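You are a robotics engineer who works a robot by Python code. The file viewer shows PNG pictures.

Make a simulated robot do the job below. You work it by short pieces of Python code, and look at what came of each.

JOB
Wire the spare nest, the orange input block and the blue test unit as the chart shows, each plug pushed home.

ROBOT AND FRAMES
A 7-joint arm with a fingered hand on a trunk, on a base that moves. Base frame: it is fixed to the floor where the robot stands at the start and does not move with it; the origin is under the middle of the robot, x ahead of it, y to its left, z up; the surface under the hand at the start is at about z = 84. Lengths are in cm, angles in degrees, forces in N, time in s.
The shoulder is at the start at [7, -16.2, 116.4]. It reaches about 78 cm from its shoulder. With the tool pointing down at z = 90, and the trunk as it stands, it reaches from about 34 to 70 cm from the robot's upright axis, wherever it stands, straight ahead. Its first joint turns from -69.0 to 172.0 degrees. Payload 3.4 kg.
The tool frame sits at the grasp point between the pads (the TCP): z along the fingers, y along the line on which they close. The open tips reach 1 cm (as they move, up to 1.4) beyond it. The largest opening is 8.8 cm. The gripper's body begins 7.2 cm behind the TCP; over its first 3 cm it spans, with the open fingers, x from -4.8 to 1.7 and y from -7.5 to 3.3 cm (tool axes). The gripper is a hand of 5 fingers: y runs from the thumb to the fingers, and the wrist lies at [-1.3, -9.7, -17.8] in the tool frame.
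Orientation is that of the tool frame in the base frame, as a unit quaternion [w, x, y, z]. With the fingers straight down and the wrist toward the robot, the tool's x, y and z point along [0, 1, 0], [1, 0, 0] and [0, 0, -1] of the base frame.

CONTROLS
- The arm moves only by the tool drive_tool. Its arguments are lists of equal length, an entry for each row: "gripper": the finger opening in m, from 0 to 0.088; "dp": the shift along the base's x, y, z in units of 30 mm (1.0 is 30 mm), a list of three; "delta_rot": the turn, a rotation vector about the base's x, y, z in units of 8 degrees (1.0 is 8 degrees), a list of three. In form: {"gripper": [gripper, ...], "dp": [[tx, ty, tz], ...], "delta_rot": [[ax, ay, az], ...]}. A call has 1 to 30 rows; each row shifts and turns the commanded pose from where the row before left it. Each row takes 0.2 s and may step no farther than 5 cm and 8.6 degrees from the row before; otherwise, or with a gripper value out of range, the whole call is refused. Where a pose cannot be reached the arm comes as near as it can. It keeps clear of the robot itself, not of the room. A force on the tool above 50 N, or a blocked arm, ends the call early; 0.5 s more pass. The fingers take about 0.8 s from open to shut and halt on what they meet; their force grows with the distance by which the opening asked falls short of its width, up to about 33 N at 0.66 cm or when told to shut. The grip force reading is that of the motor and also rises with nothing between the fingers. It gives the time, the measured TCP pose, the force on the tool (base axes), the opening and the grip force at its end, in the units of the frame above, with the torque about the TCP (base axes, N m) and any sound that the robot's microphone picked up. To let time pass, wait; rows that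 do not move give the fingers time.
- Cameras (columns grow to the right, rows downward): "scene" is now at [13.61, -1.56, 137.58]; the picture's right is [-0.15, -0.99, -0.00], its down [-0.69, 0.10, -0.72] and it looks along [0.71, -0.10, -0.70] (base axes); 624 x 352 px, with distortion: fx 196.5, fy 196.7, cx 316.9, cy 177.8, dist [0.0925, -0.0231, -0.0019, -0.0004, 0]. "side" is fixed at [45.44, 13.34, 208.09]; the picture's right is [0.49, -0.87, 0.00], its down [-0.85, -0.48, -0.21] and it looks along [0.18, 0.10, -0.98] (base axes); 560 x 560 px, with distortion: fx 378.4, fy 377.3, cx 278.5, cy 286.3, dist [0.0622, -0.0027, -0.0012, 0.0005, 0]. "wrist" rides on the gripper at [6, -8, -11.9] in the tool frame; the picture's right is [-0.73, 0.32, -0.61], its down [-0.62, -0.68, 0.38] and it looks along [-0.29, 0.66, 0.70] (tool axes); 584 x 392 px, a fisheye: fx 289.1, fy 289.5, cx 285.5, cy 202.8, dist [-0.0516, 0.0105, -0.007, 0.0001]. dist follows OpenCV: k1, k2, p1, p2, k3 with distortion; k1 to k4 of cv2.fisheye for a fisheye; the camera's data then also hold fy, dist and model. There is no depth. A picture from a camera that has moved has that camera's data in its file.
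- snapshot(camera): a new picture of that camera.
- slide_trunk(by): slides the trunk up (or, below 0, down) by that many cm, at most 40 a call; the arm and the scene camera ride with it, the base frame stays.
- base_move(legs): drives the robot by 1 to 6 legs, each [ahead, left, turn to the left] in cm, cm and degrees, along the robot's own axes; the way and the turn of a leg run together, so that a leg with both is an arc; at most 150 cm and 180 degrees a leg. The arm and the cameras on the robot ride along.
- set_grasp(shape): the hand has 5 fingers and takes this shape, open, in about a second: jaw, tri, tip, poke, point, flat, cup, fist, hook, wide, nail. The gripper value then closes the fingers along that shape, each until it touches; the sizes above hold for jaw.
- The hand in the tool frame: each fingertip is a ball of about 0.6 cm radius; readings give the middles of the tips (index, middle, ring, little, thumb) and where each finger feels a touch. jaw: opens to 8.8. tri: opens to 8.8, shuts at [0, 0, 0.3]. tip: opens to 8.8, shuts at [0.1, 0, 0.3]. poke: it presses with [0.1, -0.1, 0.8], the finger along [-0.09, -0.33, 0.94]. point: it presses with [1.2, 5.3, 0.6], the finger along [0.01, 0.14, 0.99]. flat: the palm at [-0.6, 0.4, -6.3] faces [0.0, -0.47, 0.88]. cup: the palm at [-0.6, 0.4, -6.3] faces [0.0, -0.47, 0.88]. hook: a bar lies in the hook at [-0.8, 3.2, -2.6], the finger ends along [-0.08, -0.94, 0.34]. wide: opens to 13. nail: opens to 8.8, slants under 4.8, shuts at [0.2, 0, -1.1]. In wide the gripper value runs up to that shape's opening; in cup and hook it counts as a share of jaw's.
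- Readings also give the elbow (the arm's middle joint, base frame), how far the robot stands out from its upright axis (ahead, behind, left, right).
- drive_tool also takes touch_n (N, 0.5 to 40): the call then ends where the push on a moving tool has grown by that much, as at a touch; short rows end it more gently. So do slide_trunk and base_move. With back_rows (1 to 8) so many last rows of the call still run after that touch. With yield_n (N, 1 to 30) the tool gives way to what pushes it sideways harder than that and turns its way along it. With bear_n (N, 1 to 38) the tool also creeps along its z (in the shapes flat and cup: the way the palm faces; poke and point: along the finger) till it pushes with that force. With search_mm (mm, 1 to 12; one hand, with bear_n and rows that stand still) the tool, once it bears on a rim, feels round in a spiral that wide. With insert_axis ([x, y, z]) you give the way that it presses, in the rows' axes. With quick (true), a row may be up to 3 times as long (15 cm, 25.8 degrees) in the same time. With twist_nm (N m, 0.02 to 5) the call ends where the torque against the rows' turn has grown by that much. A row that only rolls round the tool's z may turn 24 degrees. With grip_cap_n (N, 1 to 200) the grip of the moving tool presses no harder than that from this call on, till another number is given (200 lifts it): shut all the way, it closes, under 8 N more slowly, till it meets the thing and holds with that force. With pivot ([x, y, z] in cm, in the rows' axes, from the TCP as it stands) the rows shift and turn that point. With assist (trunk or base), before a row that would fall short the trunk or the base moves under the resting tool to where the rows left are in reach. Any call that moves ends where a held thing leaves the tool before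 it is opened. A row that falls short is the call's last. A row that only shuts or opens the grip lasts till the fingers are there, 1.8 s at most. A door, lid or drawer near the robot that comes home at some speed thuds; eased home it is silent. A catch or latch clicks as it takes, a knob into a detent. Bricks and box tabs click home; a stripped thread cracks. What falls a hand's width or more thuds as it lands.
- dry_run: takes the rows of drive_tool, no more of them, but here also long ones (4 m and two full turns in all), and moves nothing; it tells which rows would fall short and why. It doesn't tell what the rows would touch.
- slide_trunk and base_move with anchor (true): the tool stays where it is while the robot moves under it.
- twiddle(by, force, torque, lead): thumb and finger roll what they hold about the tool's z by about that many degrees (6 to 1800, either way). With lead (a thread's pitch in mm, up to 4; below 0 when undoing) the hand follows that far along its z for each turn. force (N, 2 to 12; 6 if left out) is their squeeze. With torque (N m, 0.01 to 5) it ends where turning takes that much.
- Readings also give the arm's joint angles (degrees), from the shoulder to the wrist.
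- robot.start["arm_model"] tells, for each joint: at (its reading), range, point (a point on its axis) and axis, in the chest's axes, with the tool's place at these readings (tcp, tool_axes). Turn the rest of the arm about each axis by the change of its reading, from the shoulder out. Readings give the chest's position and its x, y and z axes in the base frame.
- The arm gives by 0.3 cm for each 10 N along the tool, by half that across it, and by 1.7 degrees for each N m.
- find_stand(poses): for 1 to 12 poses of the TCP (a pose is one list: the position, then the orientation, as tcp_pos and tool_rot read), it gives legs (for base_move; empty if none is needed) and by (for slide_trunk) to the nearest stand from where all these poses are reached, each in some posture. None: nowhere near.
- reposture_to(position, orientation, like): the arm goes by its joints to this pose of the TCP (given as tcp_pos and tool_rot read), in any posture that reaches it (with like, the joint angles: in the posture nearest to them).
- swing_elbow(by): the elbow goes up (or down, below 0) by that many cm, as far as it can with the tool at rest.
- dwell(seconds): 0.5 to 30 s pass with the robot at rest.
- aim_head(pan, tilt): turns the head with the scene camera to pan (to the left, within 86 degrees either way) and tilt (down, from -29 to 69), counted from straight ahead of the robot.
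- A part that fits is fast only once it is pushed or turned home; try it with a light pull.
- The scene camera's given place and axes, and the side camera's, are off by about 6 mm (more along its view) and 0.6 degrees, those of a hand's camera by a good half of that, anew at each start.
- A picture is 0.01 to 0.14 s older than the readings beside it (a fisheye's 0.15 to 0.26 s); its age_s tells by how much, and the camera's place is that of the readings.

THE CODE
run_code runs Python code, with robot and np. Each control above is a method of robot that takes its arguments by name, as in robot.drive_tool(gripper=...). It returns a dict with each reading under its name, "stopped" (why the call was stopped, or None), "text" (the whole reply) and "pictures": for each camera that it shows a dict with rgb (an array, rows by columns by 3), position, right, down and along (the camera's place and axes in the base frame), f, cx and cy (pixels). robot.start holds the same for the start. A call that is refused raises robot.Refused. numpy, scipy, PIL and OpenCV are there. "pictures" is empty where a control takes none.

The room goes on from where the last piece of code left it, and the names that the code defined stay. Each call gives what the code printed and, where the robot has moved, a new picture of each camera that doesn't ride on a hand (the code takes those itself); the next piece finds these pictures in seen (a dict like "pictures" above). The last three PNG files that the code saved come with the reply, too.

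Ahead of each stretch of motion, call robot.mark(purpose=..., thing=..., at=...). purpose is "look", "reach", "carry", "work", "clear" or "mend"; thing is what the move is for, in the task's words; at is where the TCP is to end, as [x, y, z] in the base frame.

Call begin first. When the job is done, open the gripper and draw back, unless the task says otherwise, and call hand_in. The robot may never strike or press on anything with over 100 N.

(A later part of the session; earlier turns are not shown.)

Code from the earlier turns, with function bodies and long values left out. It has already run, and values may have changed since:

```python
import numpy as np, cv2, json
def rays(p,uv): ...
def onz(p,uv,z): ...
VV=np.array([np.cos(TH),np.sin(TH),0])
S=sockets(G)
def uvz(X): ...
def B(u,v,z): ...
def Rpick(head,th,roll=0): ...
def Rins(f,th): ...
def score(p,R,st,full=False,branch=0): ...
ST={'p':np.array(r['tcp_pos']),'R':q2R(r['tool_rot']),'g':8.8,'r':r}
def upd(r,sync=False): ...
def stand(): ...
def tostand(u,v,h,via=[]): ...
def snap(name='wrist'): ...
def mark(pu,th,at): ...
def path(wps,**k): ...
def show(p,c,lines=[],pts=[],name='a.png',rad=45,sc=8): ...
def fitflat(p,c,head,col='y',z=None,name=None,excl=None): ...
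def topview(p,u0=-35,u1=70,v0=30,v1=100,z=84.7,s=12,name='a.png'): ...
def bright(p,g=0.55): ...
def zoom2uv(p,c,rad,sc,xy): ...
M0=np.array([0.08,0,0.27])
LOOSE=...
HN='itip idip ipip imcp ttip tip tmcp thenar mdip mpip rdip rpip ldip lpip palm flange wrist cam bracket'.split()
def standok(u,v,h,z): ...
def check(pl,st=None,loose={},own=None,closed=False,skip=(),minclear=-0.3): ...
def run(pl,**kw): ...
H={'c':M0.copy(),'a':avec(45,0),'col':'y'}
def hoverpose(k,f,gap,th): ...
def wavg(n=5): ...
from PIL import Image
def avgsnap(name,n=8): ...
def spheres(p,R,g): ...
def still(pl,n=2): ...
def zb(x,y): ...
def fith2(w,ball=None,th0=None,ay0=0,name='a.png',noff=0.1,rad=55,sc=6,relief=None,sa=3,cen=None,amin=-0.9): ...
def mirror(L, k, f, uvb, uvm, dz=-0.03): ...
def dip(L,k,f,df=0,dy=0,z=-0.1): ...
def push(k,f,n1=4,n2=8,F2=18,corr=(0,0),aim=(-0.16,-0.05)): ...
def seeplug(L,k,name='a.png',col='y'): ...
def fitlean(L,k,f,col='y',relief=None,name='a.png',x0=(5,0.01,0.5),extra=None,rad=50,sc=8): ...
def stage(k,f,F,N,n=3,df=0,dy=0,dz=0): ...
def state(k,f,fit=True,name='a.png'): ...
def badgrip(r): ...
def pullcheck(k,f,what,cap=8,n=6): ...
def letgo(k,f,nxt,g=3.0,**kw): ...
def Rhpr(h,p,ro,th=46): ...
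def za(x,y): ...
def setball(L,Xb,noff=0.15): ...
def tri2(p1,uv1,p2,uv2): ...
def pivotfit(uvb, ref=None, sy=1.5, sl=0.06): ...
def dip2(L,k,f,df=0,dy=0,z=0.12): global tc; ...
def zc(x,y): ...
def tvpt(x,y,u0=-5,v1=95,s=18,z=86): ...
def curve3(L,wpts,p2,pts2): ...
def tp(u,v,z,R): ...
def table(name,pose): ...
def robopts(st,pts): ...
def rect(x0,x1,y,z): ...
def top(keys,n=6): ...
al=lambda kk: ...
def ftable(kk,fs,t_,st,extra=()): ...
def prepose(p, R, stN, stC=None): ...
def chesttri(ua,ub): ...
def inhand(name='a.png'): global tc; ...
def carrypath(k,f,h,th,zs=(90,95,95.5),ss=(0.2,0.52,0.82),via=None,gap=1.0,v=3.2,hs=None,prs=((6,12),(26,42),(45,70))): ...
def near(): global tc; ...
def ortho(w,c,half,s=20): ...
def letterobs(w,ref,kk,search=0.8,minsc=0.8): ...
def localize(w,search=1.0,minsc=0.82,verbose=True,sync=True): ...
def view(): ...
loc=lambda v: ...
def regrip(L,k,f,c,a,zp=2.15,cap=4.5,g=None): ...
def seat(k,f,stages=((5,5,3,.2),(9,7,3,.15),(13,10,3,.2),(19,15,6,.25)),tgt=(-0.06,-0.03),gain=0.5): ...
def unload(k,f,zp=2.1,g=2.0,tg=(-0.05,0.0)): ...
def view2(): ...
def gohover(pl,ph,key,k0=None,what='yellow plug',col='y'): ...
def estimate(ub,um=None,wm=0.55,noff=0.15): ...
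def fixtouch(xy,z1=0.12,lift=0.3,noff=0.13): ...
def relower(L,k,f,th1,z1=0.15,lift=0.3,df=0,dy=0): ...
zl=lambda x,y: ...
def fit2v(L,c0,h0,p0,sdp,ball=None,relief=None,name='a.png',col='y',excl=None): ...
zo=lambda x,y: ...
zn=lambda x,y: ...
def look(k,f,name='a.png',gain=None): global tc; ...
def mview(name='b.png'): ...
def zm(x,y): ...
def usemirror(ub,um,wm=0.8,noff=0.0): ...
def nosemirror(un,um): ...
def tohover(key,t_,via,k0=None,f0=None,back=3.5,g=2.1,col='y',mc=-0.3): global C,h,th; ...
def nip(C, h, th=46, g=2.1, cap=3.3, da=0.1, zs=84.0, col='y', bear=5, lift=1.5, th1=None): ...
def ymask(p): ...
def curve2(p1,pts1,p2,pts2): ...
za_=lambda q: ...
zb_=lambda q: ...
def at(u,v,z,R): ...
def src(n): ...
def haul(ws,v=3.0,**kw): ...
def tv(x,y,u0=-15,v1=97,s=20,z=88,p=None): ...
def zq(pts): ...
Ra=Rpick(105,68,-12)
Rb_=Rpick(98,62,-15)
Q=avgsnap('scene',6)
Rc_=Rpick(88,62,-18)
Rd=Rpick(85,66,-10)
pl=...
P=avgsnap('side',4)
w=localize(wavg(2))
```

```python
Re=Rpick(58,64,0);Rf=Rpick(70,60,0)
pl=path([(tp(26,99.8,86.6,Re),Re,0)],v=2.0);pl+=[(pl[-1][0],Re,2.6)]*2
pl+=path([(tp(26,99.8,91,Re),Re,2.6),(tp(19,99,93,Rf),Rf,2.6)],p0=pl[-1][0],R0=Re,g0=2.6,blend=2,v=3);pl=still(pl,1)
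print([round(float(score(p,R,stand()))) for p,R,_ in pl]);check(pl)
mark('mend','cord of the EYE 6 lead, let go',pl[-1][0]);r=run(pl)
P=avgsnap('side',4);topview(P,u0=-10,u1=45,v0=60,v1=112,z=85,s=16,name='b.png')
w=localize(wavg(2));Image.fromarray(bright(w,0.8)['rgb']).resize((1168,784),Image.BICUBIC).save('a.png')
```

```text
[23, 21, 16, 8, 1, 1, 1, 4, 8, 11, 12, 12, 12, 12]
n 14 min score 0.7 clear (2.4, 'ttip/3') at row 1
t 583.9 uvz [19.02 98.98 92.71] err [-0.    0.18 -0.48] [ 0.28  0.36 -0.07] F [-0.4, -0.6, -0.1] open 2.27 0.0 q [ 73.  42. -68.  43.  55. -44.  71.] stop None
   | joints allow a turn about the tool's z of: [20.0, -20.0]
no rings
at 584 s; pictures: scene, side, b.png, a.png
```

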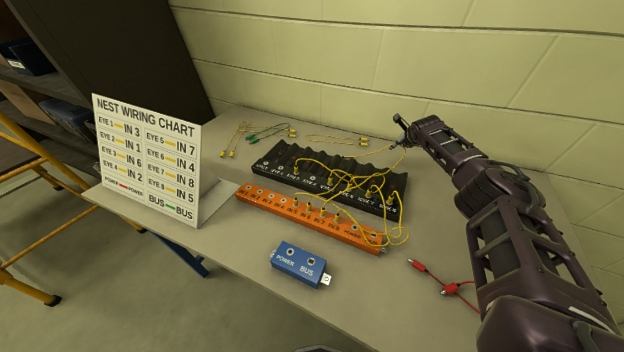

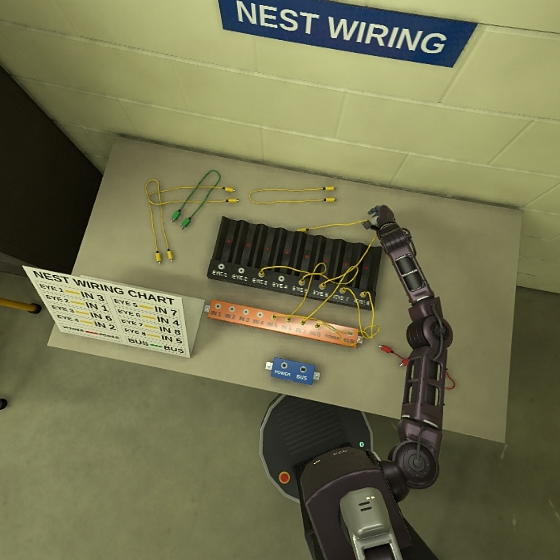

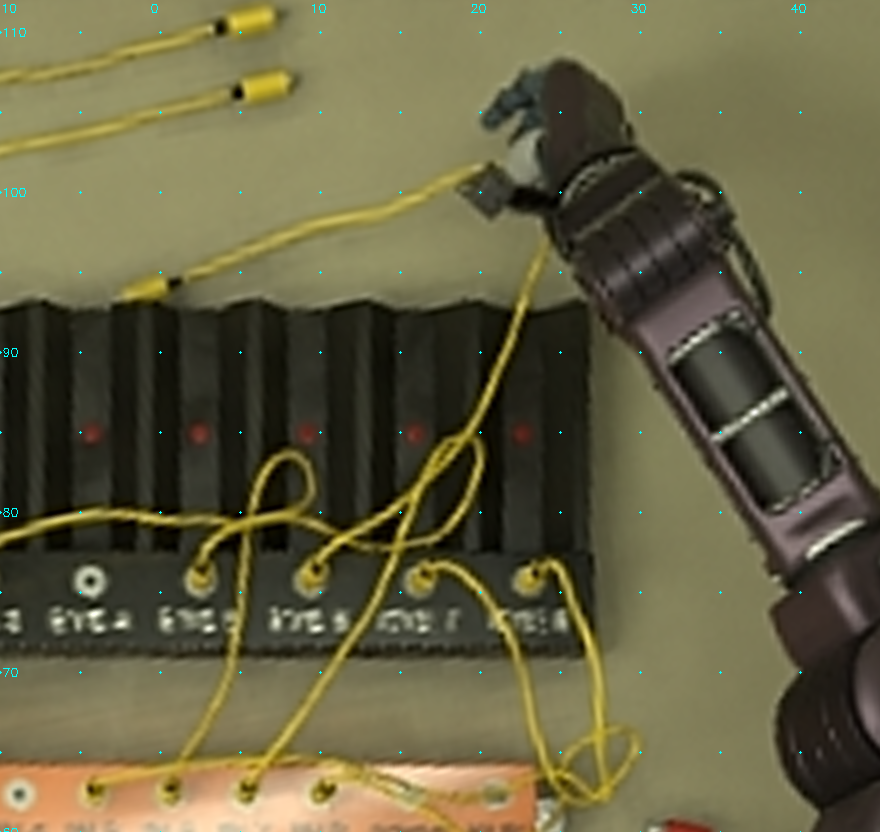

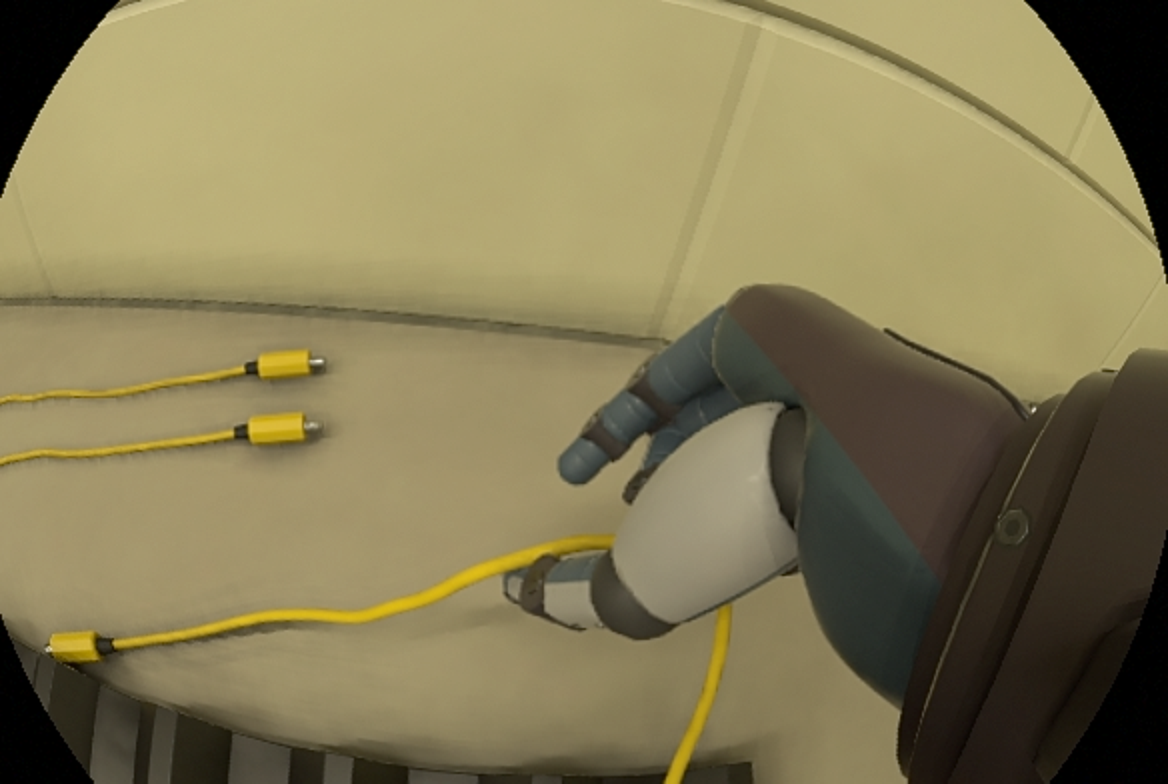

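```python
Rg=Rpick(72,60,-14)
pl=[(ST['p'],ST['R'],0)]*2+path([(tp(16,97.5,101,Rg),Rg,0),(tp(13.5,97,109,Rg),Rg,0),(tp(12.5,99.8,108.8,Rg),Rg,0)],g0=0,blend=1.5,v=2.0);pl=[(p,R,0) for p,R,_ in still(pl,3)]
print([round(float(np.linalg.norm(p-S['E6']-[0,0,4])),1) for p,_,_ in pl]);print([round(float(score(p,R,stand()))) for p,R,_ in pl]);check(pl,closed=True)
mark('mend','cord of the EYE 6 lead',pl[-1][0]);r=run(pl)
P=avgsnap('side',1);topview(P,u0=-10,u1=45,v0=60,v1=112,z=88,s=16,name='b.png')
Q=avgsnap('scene',1);show(Q,B(14,88,95),name='c.png',rad=70,sc=7);
```

```text
[25.8, 25.8, 25.6, 25.3, 25.2, 25.2, 25.5, 26.0, 26.7, 27.5, 28.5, 29.7, 30.5, 30.5, 30.5, 30.5]
[12, 12, 17, 24, 25, 25, 24, 24, 24, 24, 24, 24, 18, 18, 18, 18]
n 16 min score 12.0 clear (7.6, 'ttip/3') at row 0
t 587.9 uvz [ 12.66  99.66 109.02] err [-0.04  0.01  0.03] [-0.05  0.06 -0.2 ] F [-1.0, -0.3, -0.6] open 0.0 4.3 q [ 87.  37. -68.  50.  40. -55.  75.] stop None
   | mean force: [-0.23, 0.15, -0.81]
   | joints allow a turn about the tool's z of: [30.0, -40.0]
at 591 s; pictures: scene, side, b.png, c.png
```

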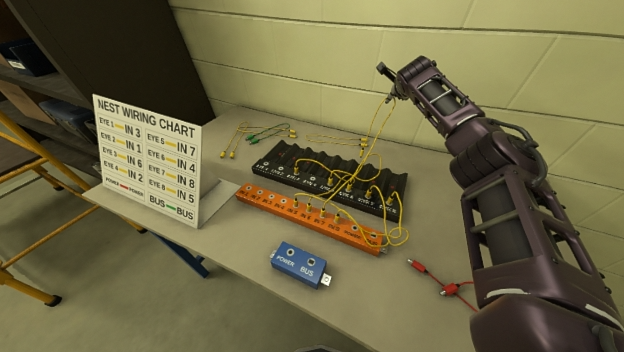

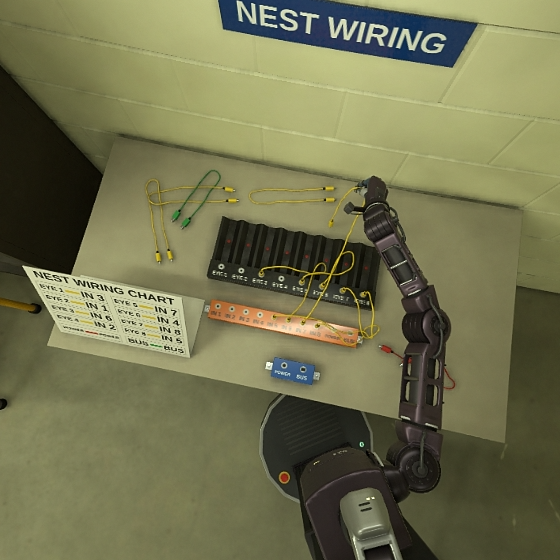

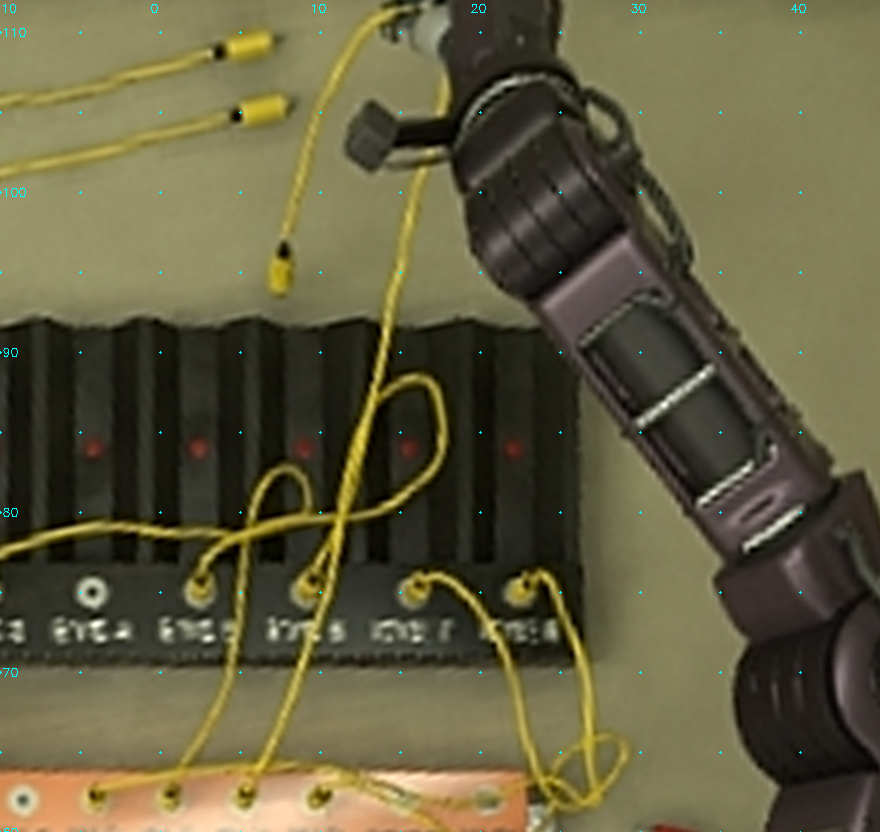

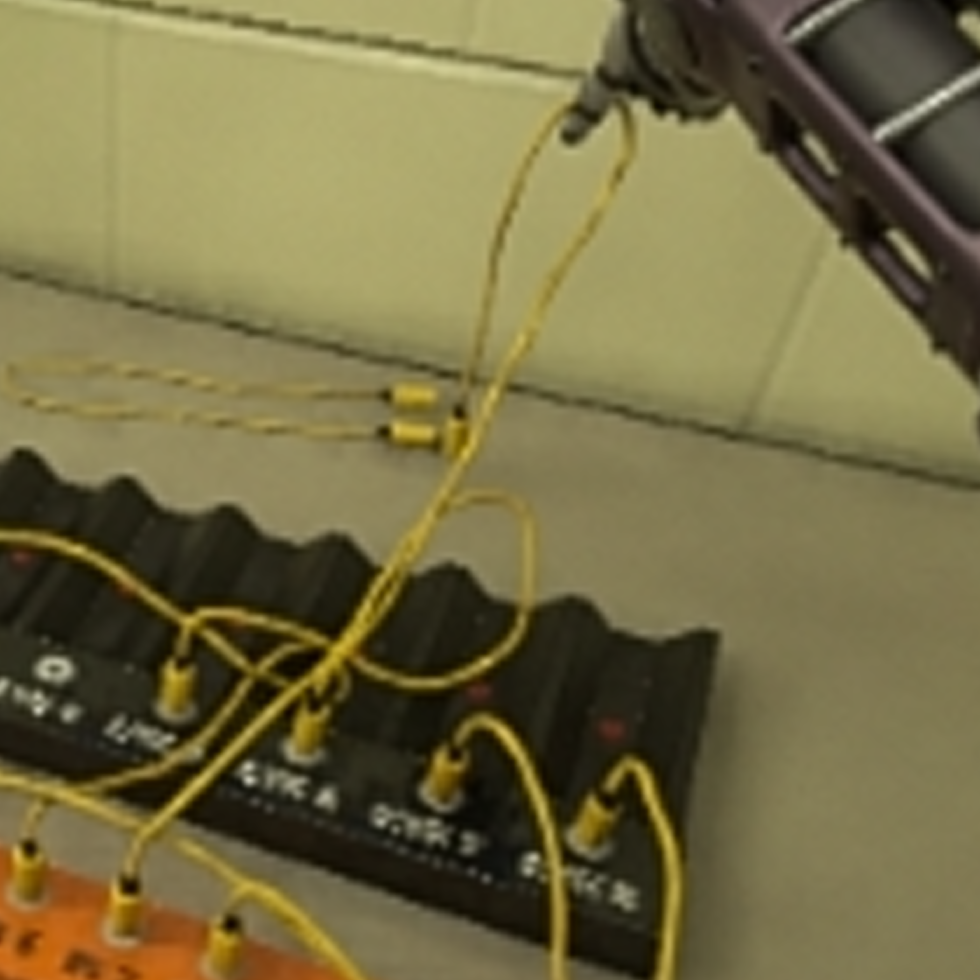

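```python
def blackspot(p):
    im=topview(p,u0=2,u1=14,v0=93.5,v1=105,z=88,s=10,name=None).astype(float)
    yel=cv2.GaussianBlur(im[...,0]-im[...,2],(0,0),5);yel[:14]=0;j,i=np.unravel_index(yel.argmax(),yel.shape);return round(2+i/10,1),round(105-j/10,1)
out=[]
for i in range(14): out.append(blackspot(snap('side')))
print(out)
P=avgsnap('side',3);topview(P,u0=-10,u1=45,v0=60,v1=112,z=88,s=16,name='b.png')
```

```text
[(np.float64(8.8), np.float64(99.6)), (np.float64(8.4), np.float64(98.0)), (np.float64(8.4), np.float64(98.0)), (np.float64(8.4), np.float64(98.0)), (np.float64(8.4), np.float64(98.0)), (np.float64(8.4), np.float64(98.0)), (np.float64(8.4), np.float64(98.0)), (np.float64(8.4), np.float64(98.0)), (np.float64(8.4), np.float64(98.0)), (np.float64(8.4), np.float64(98.0)), (np.float64(8.4), np.float64(98.0)), (np.float64(8.4), np.float64(98.0)), (np.float64(8.4), np.float64(98.0)), (np.float64(8.4), np.float64(98.0))]
at 595 s; pictures: b.png
```

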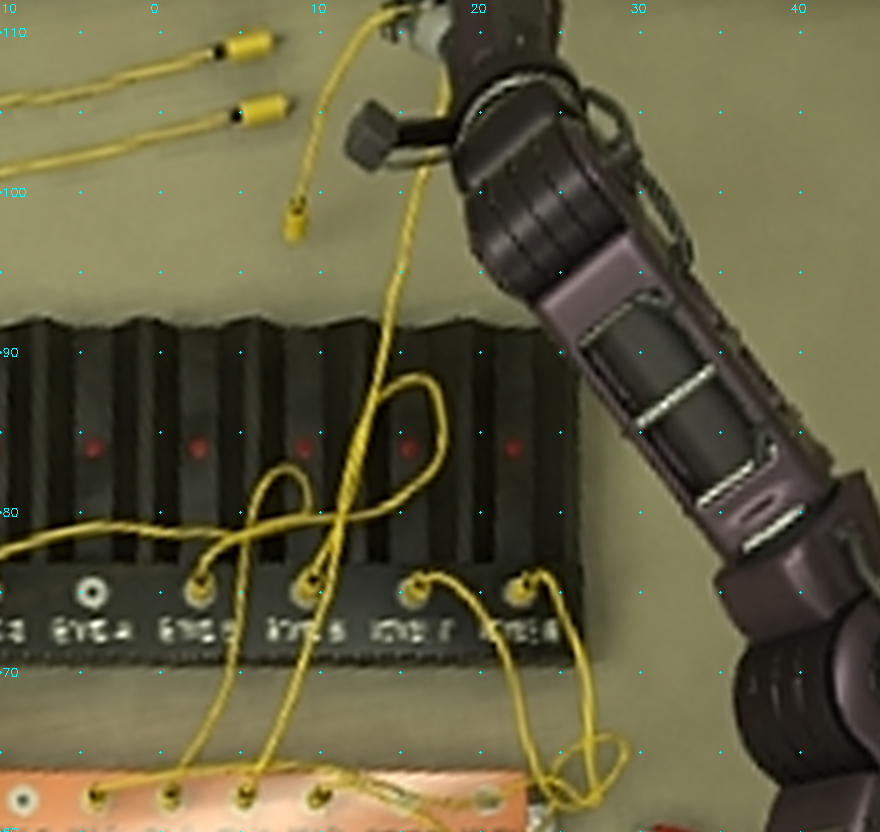

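```python
r=robot.dwell(seconds=6);upd(r)
print([blackspot(snap('side')) for i in range(3)])
Rh_=Rpick(72,66,-8);Ri=Rpick(75,76,0)
pl=still(path([(tp(13,101.3,106,Rg),Rg,0),(tp(18.5,102.3,101,Rg),Rg,0),(tp(25,101,94.5,Rh_),Rh_,0),(tp(29.5,98,86.2,Ri),Ri,0)],blend=1.2,v=2.0),1)
print([round(float(np.linalg.norm(p-S['E6']-[0,0,4])),1) for p,_,_ in pl]);print([round(float(score(p,R,stand()))) for p,R,_ in pl]);check(pl,closed=True)
mark('mend','yellow plug of the EYE 6 lead, laid on the table',pl[-1][0]);r=run(pl)
P=avgsnap('side',3);topview(P,u0=-10,u1=45,v0=60,v1=112,z=85,s=16,name='b.png')
w=localize(wavg(2));Image.fromarray(bright(w,0.8)['rgb']).resize((1168,784),Image.BICUBIC).save('a.png')
```

```text
[(np.float64(8.6), np.float64(98.8)), (np.float64(8.6), np.float64(98.8)), (np.float64(8.6), np.float64(98.8))]
[30.4, 30.3, 30.1, 30.1, 30.2, 30.2, 30.1, 30.0, 30.1, 30.3, 30.4, 30.3, 30.3, 30.5, 30.7, 31.0, 31.0]
[16, 12, 11, 12, 12, 12, 12, 13, 12, 12, 11, 10, 8, 6, 4, 2, 2]
n 17 min score 1.5 clear (3.8, 'tip/3') at row 15
t 605.2 uvz [29.52 97.94 86.22] err [-0.06  0.1  -0.22] [ 0.13  0.24 -0.08] F [-1.0, 0.3, 0.3] open 0.0 4.0 q [ 68.  46. -68.  36.  61. -44.  49.] stop None
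   | joints allow a turn about the tool's z of: [20.0, -20.0]
no rings
at 605 s; pictures: scene, side, b.png, a.png
```

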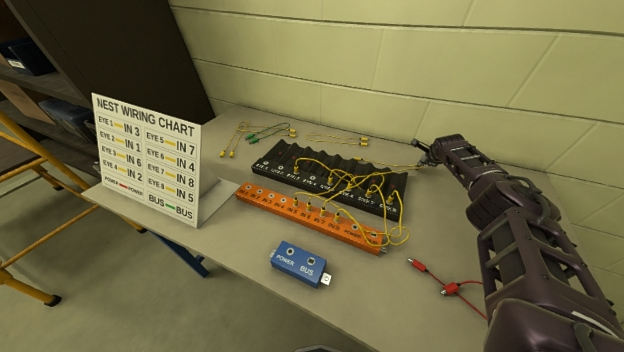

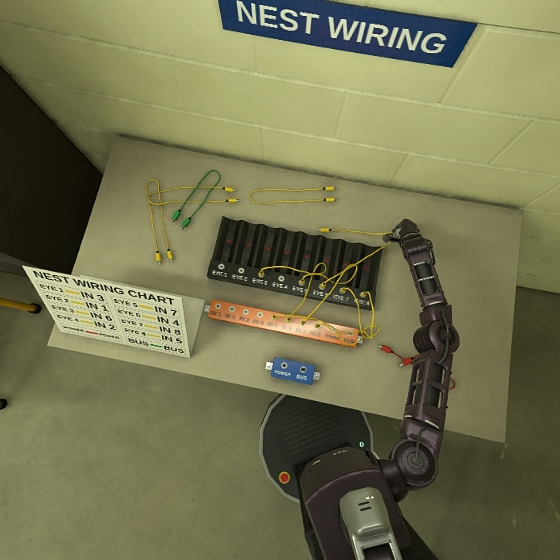

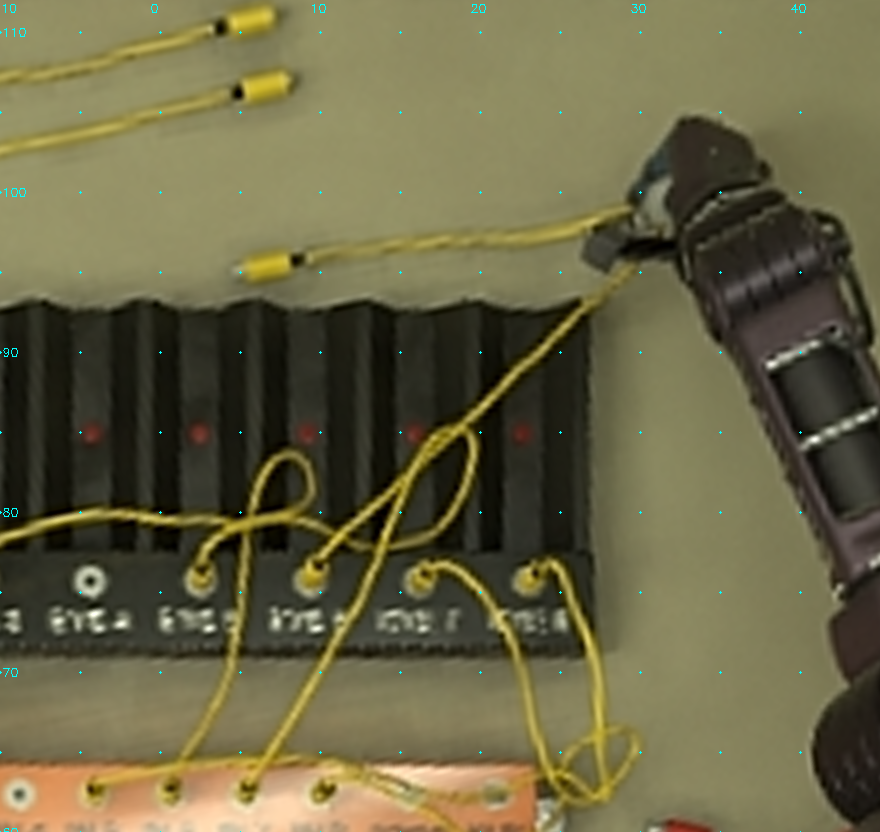

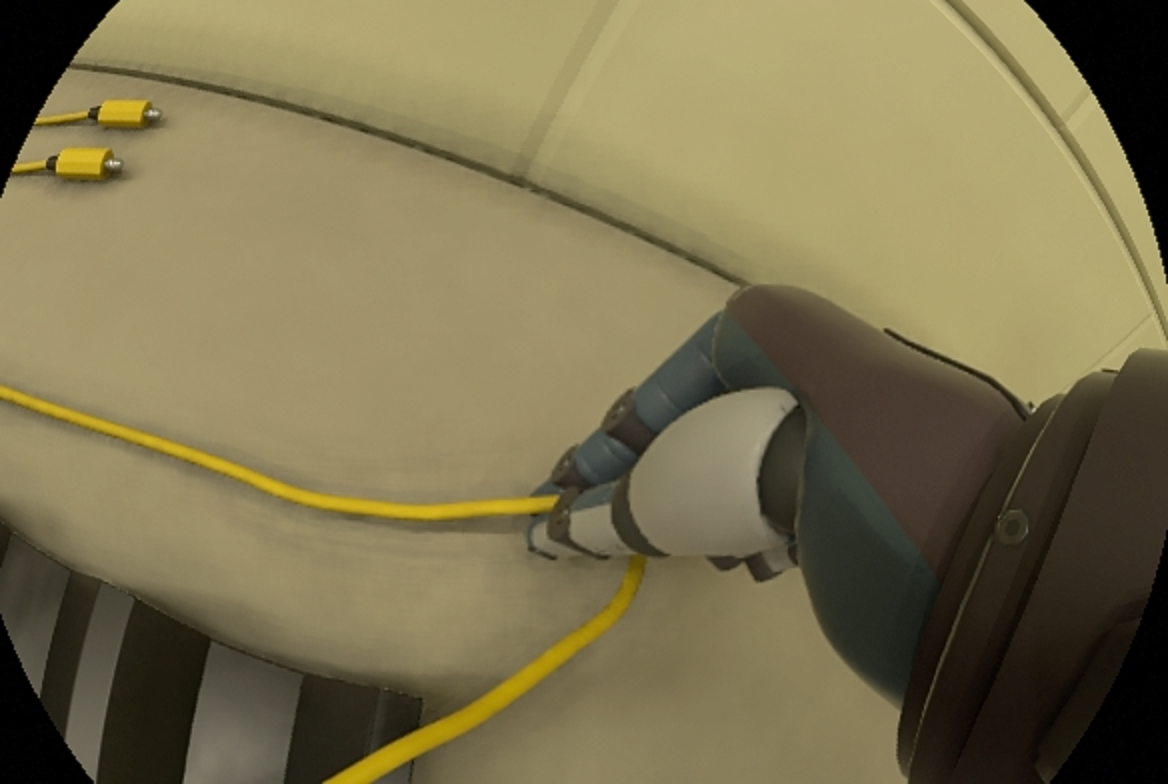

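```python
Rj=Rpick(85,82,6)
pl=path([(tp(31.6,92.6,85.8,Rj),Rj,0)],v=1.8);p1=pl[-1][0];pl+=[(p1,Rj,3.6)]*3
pl+=path([(p1+B(0.3,-1.6,3.5),Rj,3.6),(p1+B(0.3,-2.2,8),Rj,3.6)],p0=p1,R0=Rj,g0=3.6,blend=1,v=2.5);pl=still(pl,1)
print([round(float(score(p,R,stand()))) for p,R,_ in pl]);check(pl)
mark('mend','cord of the EYE 6 lead, let go',pl[-1][0]);r=run(pl)
P=avgsnap('side',3);topview(P,u0=-10,u1=45,v0=60,v1=112,z=85,s=16,name='b.png')
w=localize(wavg(2));Image.fromarray(bright(w,0.8)['rgb']).resize((1168,784),Image.BICUBIC).save('a.png')
```

```text
[9, 16, 21, 24, 24, 24, 24, 24, 24, 24, 23, 23, 23]
n 13 min score 9.0 clear (3.1, 'ttip/3') at row 0
t 608.7 uvz [32.12 90.44 93.67] err [ 0.05 -0.09 -0.38] [ 0.01  0.44 -0.21] F [0.7, 0.1, -0.1] open 3.58 0.2 q [ 72.  66. -69.  71.  65. -64.  48.] stop None
   | joints allow a turn about the tool's z of: [60.0, -60.0]
no rings
at 609 s; pictures: scene, side, b.png, a.png
```

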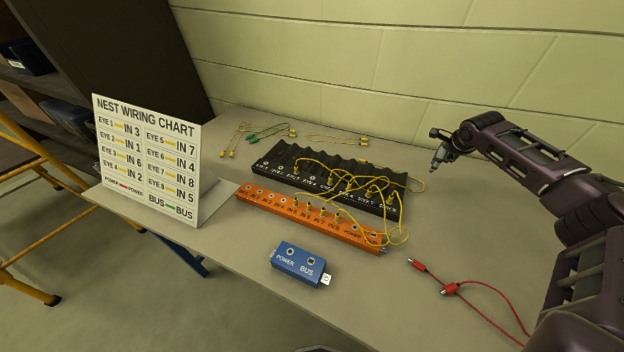

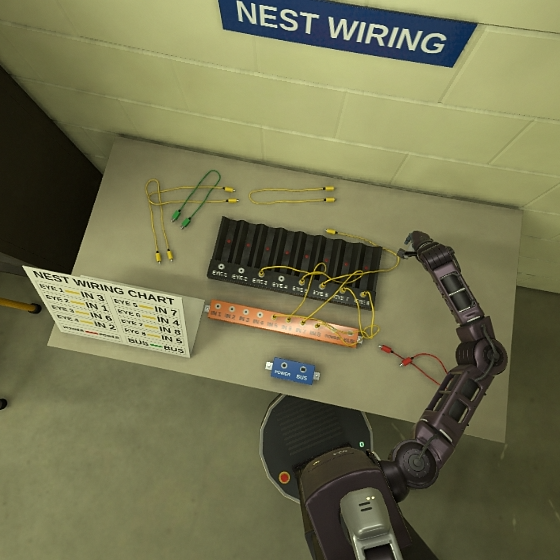

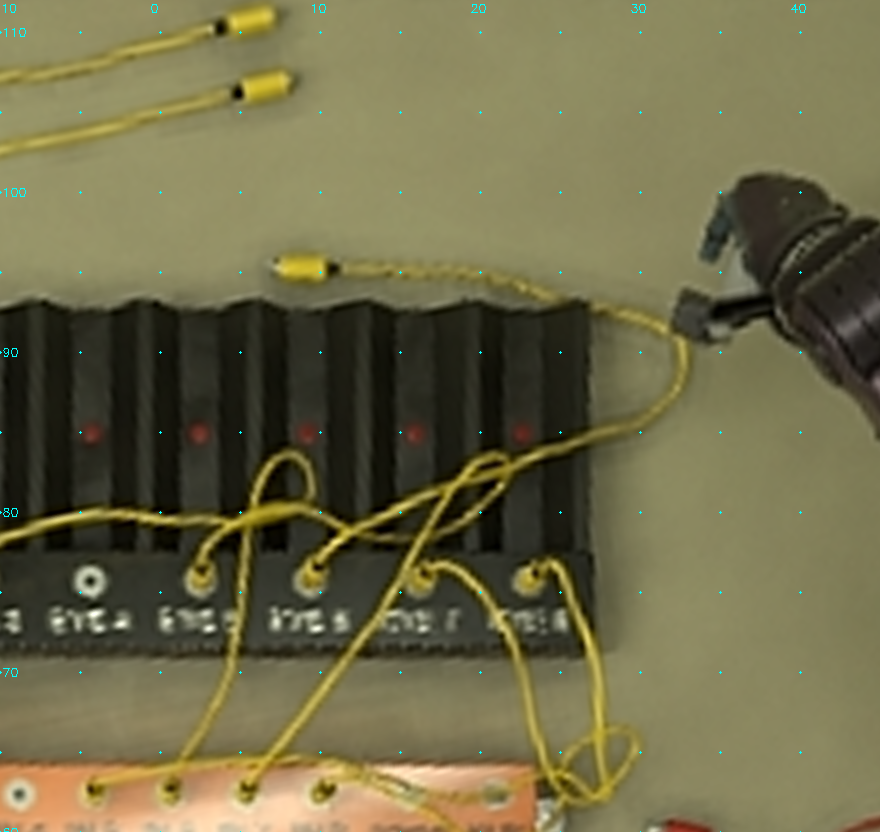

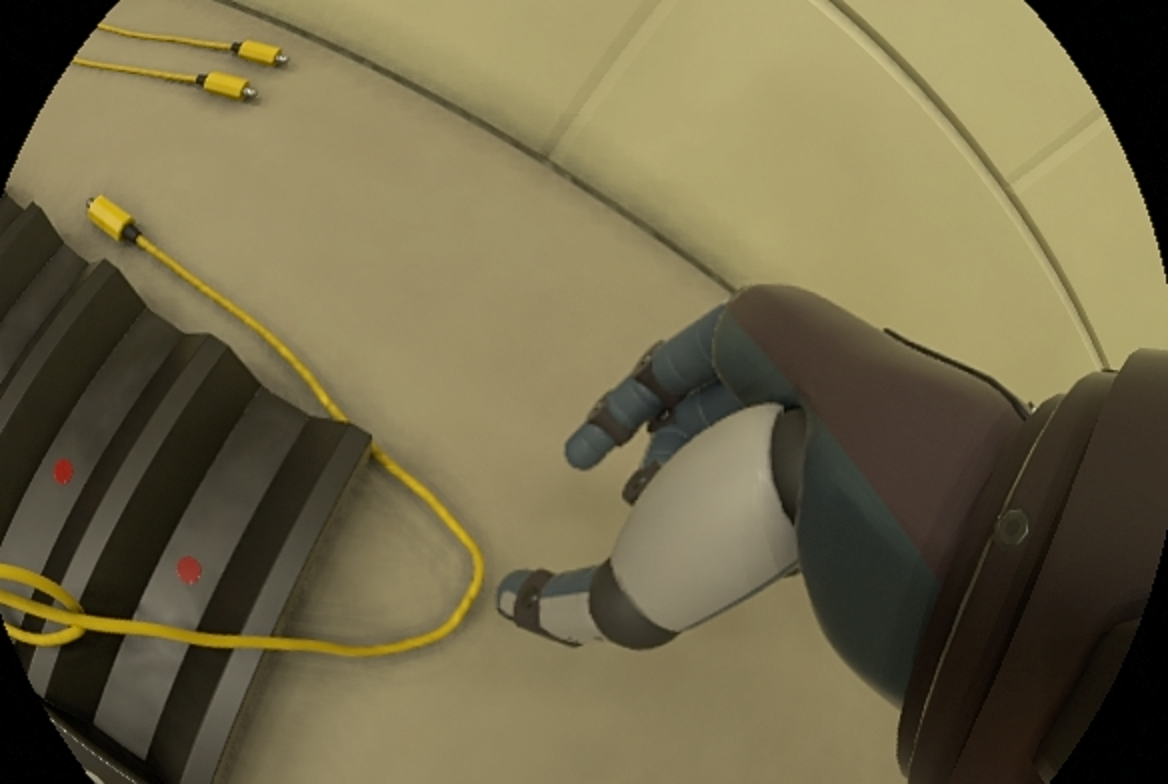

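```python
hp=lambda x,y:np.array([x,y])/2-0.25
d=tri2(w,hp(189,570),P,tv(521,434,u0=-10,v1=112,s=16,z=85));print('dot',uvz(d))
zf=d[2]
for q in [(263,385),(310,418),(145,308),(183,334),(65,245),(88,263)]: print(uvz(onz(w,hp(*q),zf)[0]))
def onv(p,uv,v):
    o=p['position'];d=rays(p,uv)[0];return o+d*((v-o@VV)/(d@VV))
ve=np.mean([uvz(onz(w,hp(*q),zf)[0])[1] for q in [(263,385),(310,418),(145,308)]])
for q in [(372,437),(347,422),(210,334),(227,345),(104,259),(116,270)]: print('ridge',uvz(onv(w,hp(*q),ve)))
C,h,e=fitflat(w,B(8.9,95.3,84.63),88,'y');print(uvz(C),h,e)
for t_ in (46,55,62,70,80): 
    R=Rpick(h,t_);p=C-R@M0;X,rr=spheres(p,R,2.1);print(t_,round(float(score(p,R,stand()))),[(HN[i],X[i].round(1).tolist(),rr[i]) for i in (4,5,6,7)])
```

```text
dot [22.63 84.7  85.13]
[21.56 92.47 85.13]
[24.   92.35 85.13]
[14.71 92.35 85.13]
[17.14 92.38 85.13]
[ 8.14 92.41 85.13]
[10.25 92.43 85.13]
ridge [26.64 92.39 86.71]
ridge [25.53 92.39 86.73]
ridge [18.91 92.39 86.82]
ridge [19.82 92.39 86.85]
ridge [12.14 92.39 86.8 ]
ridge [12.99 92.39 86.62]
[ 8.76 95.22 84.63] 88.1917784726094 0.4639589263909093
46 -38 [('ttip', [8.8, 93.7, 84.6], np.float64(0.7)), ('tip', [9.9, 92.7, 86.1], np.float64(0.8)), ('tmcp', [11.5, 91.9, 87.9], np.float64(1.1)), ('thenar', [13.6, 91.9, 89.9], np.float64(1.7))]
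55 -37 [('ttip', [8.8, 93.7, 84.6], np.float64(0.7)), ('tip', [9.7, 92.7, 86.2], np.float64(0.8)), ('tmcp', [10.9, 92.0, 88.3], np.float64(1.1)), ('thenar', [12.7, 91.9, 90.7], np.float64(1.7))]
62 -38 [('ttip', [8.8, 93.7, 84.6], np.float64(0.7)), ('tip', [9.5, 92.7, 86.3], np.float64(0.8)), ('tmcp', [10.5, 92.0, 88.5], np.float64(1.1)), ('thenar', [12.0, 91.9, 91.1], np.float64(1.7))]
70 -38 [('ttip', [8.8, 93.7, 84.6], np.float64(0.7)), ('tip', [9.2, 92.7, 86.4], np.float64(0.8)), ('tmcp', [9.9, 92.0, 88.7], np.float64(1.1)), ('thenar', [11.0, 92.0, 91.5], np.float64(1.7))]
80 -39 [('ttip', [8.8, 93.7, 84.6], np.float64(0.7)), ('tip', [8.9, 92.7, 86.5], np.float64(0.8)), ('tmcp', [9.2, 92.0, 88.9], np.float64(1.1)), ('thenar', [9.8, 92.0, 91.8], np.float64(1.7))]
at 609 s; pictures: none, as the robot has not moved
```

```python
def poses_D():
    out=[]
    R=Rpick(88,52);out.append((C-R@M0,R))
    for u,v_,z,h_,p_,r_ in [(8,94,92,92,8,15),(4,86,99,100,25,45),(-3,72,99.5,108,48,75),(-8.5,61,95,108,72,86)]:
        R=Rhpr(h_,p_,r_,50);out.append((tp(u,v_,z,R),R))
    for ff,t_ in ((15,46),(15,60)):
        R=Rins(ff,t_);out.append((S['I4']+[0,0,1.5]-R@M0,R))
    return out
ps=poses_D();res=[]
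for u in (8,12,16,20,24):
  for v in (17,20,23,26):
    for hh in (20,33,45):
        if standok(u,v,hh,116):
            sc=[round(float(score(p,R,(u,v,hh,116)))) for p,R in ps];res.append((min(sc),u,v,hh,sc))
for q in sorted(res,reverse=True)[:14]: print(q)
```

```text
(14, 20, 17, 45, [14, 24, 24, 24, 16, 23, 15])
(13, 24, 20, 33, [14, 24, 24, 24, 19, 22, 13])
(13, 20, 20, 33, [19, 24, 24, 24, 15, 21, 13])
(11, 24, 23, 20, [11, 24, 24, 23, 12, 20, 12])
(10, 24, 20, 45, [24, 24, 24, 23, 16, 18, 10])
(10, 20, 20, 45, [24, 24, 24, 19, 11, 17, 10])
(10, 16, 17, 45, [16, 24, 24, 22, 10, 19, 16])
(9, 24, 17, 45, [9, 24, 24, 24, 22, 23, 15])
(9, 16, 20, 33, [22, 24, 24, 22, 12, 17, 9])
(8, 24, 23, 33, [24, 24, 24, 24, 12, 18, 8])
(6, 16, 20, 45, [24, 24, 24, 16, 6, 15, 10])
(6, 12, 20, 33, [23, 24, 24, 19, 7, 15, 6])
(6, 12, 17, 45, [16, 25, 24, 20, 6, 14, 13])
(5, 20, 23, 33, [24, 24, 24, 20, 7, 13, 5])
at 609 s; pictures: none, as the robot has not moved
```

```python
LOOSE['D1']=(*uvz(C)[:2],h)
mark('mend','dropped yellow plug of the EYE 6 lead',C);tostand(22.5,20.5,33.2)
pl,ph=tohover('D1',50,[(20,95,92.5,0.6)])
L,C,h=gohover(pl,ph,'D1',what='yellow plug of the EYE 6 lead')
```

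```text
t 610.0 uvz [30.5  93.62 93.63] err [0. 0. 0.] [0. 0. 0.] F [-0.2, 0.3, -0.8] open 3.58 0.0 q [ 72.  65. -69.  70.  65. -64.  48.] stop None
stand [ 22.3  21.   33.1 116. ]
[23, 24, 24, 25, 25, 24, 24, 24, 24, 24]
n 10 min score 23.4 clear (0.3, 'ttip/3') at row 7
t 612.1 uvz [11.34 94.4  87.38] err [-0.2  -0.18 -0.09] [ 0.06 -0.08  0.1 ] F [0.2, 1.0, 0.1] open 2.19 0.1 q [ 57.  48. -62.  62.  62. -30.  63.] stop None
   | mean force: [0.21, 0.17, 0.11]
   | joints allow a turn about the tool's z of: [60.0, -10.0]
no rings
[ 8.99 95.08 84.63] 89.15627119685885 0.3056994584804087
at 612 s; pictures: scene, side, a.png
```

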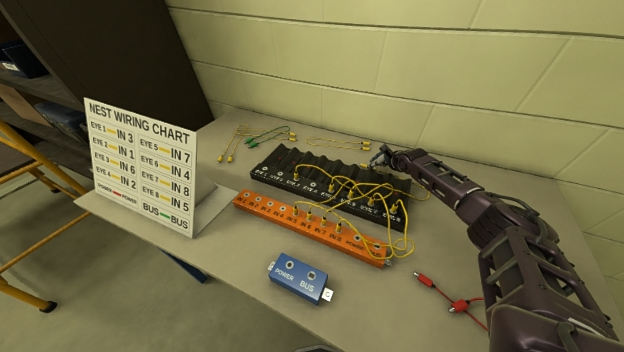

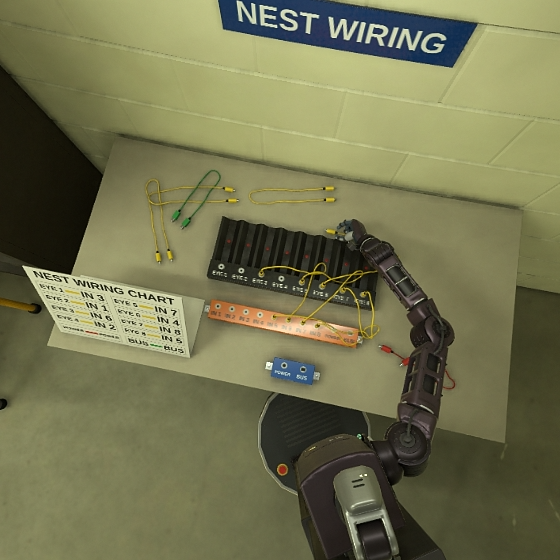

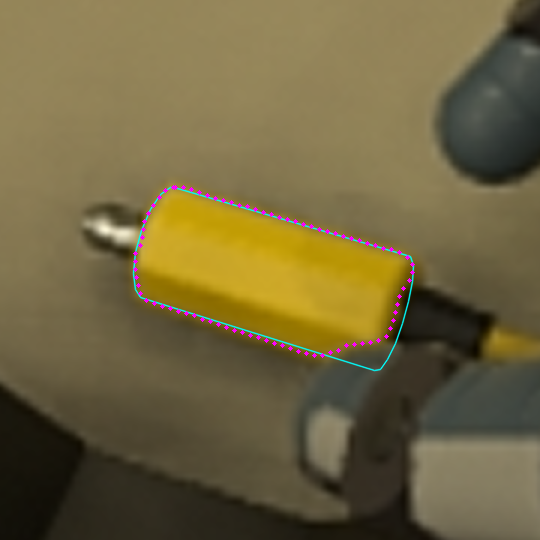

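```python
mark('mend','yellow plug of the EYE 6 lead',C)
r,L=nip(C,h,th=50,da=0.2)
L=inhand()
```

```text
t 613.1 uvz [ 9.55 95.03 84.92] err [-0.08 -0.16 -0.21] [ 0.17  0.1  -0.1 ] F [1.0, 0.1, 0.4] open 2.19 0.0 q [ 58.  42. -64.  53.  68. -26.  56.] stop None
   | touch: [-, -, -, -, [-0.2, -2.56, -0.29]]
   | joints allow a turn about the tool's z of: [60.0, 0.0]
no rings
refit [0.17 0.06 0.  ]
off: along 0.04 side -0.04 height 0.82 head 0.0 fit 0.22
t 615.2 uvz [ 9.45 94.87 85.05] err [-0.28 -0.15 -0.01] [ 0.26  0.03 -0.13] F [-0.1, 0.1, 5.7] open 0.94 3.3 q [ 58.  42. -64.  52.  69. -26.  56.] stop None
   | mean force: [0.42, -0.37, 4.35]
   | touch: [[-0.13, 0.91, 0.48], -, -, -, [-0.1, -0.91, 0.55]]
   | joints allow a turn about the tool's z of: [50.0, 0.0]
   index centre f 0.10 y 1.08 a -0.04 contact-centre f 0.19 y -0.17 a 0.02
   thumb centre f -0.06 y -1.16 a -0.00 contact-centre f 0.39 y 0.25 a 0.04
expected c [0.1  0.16 0.48]
t 616.3 uvz [ 9.24 95.07 86.14] err [ 0.09  0.16 -0.29] [-0.22 -0.01 -0.04] F [1.1, -0.3, -0.4] open 1.09 3.3 q [ 59.  43. -64.  54.  66. -28.  58.] stop None
   | mean force: [-0.07, 0.07, -0.04]
   | touch: [[0.02, 0.78, 0.32], -, -, -, [0.03, -0.62, 0.29]]
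   | joints allow a turn about the tool's z of: [60.0, 0.0]
   index centre f 0.09 y 1.10 a -0.12 contact-centre f -0.01 y -0.32 a 0.11
   thumb centre f 0.10 y -1.11 a -0.11 contact-centre f -0.05 y 0.49 a 0.09
no rings
at 616 s; pictures: scene, side, a.png
```

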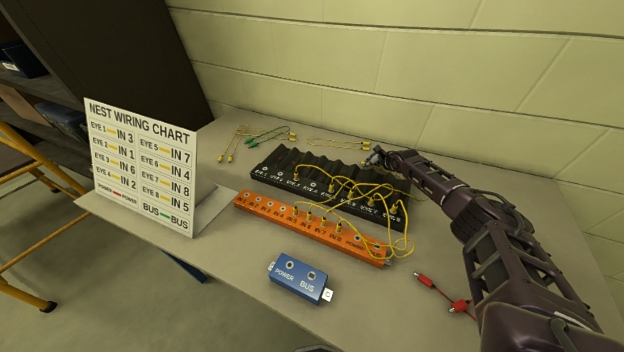

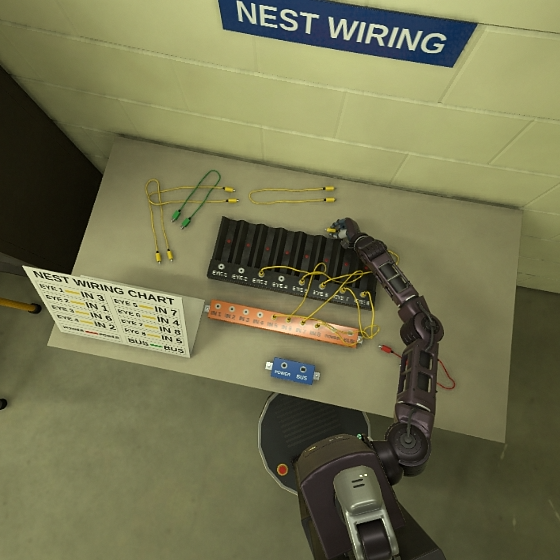

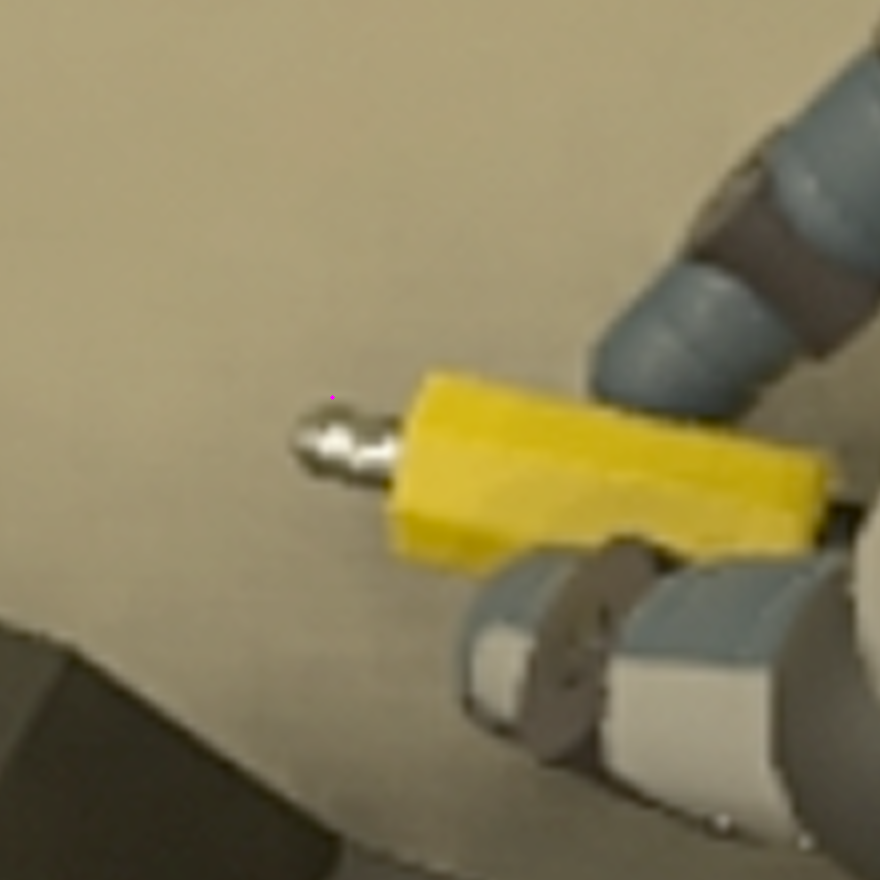

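```python
fith2(L,zb(326,441),50,-2,sa=3,name='b.png');Href=(H['c'].copy(),H['a'].copy());LOOSE.pop('D1')
k='I4';f=16
ph,Rh=hoverpose(k,f,1.1,50)
W=[(8,95,92,90,7,14),(4,87,98,100,22,42),(-3,73,99,112,46,74),(-9,62,96,113,70,86),(-9.2,61.2,92.5,108,82,88)]
pl=still(path([at(u,v_,z,Rhpr(h_,p_,r_,50)) for u,v_,z,h_,p_,r_ in W]+[(ph,Rh,0)],blend=2,v=3.3))
print([round(float(score(p,R,stand()))) for p,R,_ in pl]);check(pl,closed=True)
mark('carry','yellow plug of the EYE 6 lead to IN 4',ph)
r=run(pl,grip_cap_n=3.8);L=look(k,f)
```

```text
in hand c [-0.03 -0.03  0.44] theta 52.5 ay -5.6 W 1.32 cost 2.9 along 0.14
[24, 24, 24, 24, 24, 24, 24, 24, 24, 24, 24, 24, 24, 24, 24, 24, 23, 23, 22, 19, 17, 18, 18, 18, 18]
n 25 min score 17.1 clear (0.5, 'ttip/3') at row 0
t 621.4 uvz [-8.83 61.86 90.46] err [ 0.03  0.01 -0.12] [ 0.28 -0.16 -0.09] F [1.0, -0.6, -0.2] open 0.94 2.6 q [  74.   26. -100.  116.   10.  -64.   21.] stop None
   | mean force: [0.43, 0.1, -0.6]
   | touch: [[0.17, 0.65, 0.41], -, -, -, [0.1, -0.53, 0.45]]
   | joints allow a turn about the tool's z of: [100.0, -150.0]
   index centre f 0.09 y 1.10 a -0.12 contact-centre f -0.04 y -0.45 a 0.28
   thumb centre f -0.05 y -1.10 a 0.09 contact-centre f 0.17 y 0.57 a 0.04
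rings ['I1', 'I2', 'I3', 'I4'] letters 0 shift uvz [-0.2  -0.02 -0.21] rot [-0.01 -0.   -0.07] rms px 0.09
at 622 s; pictures: scene, side, b.png, a.png
```

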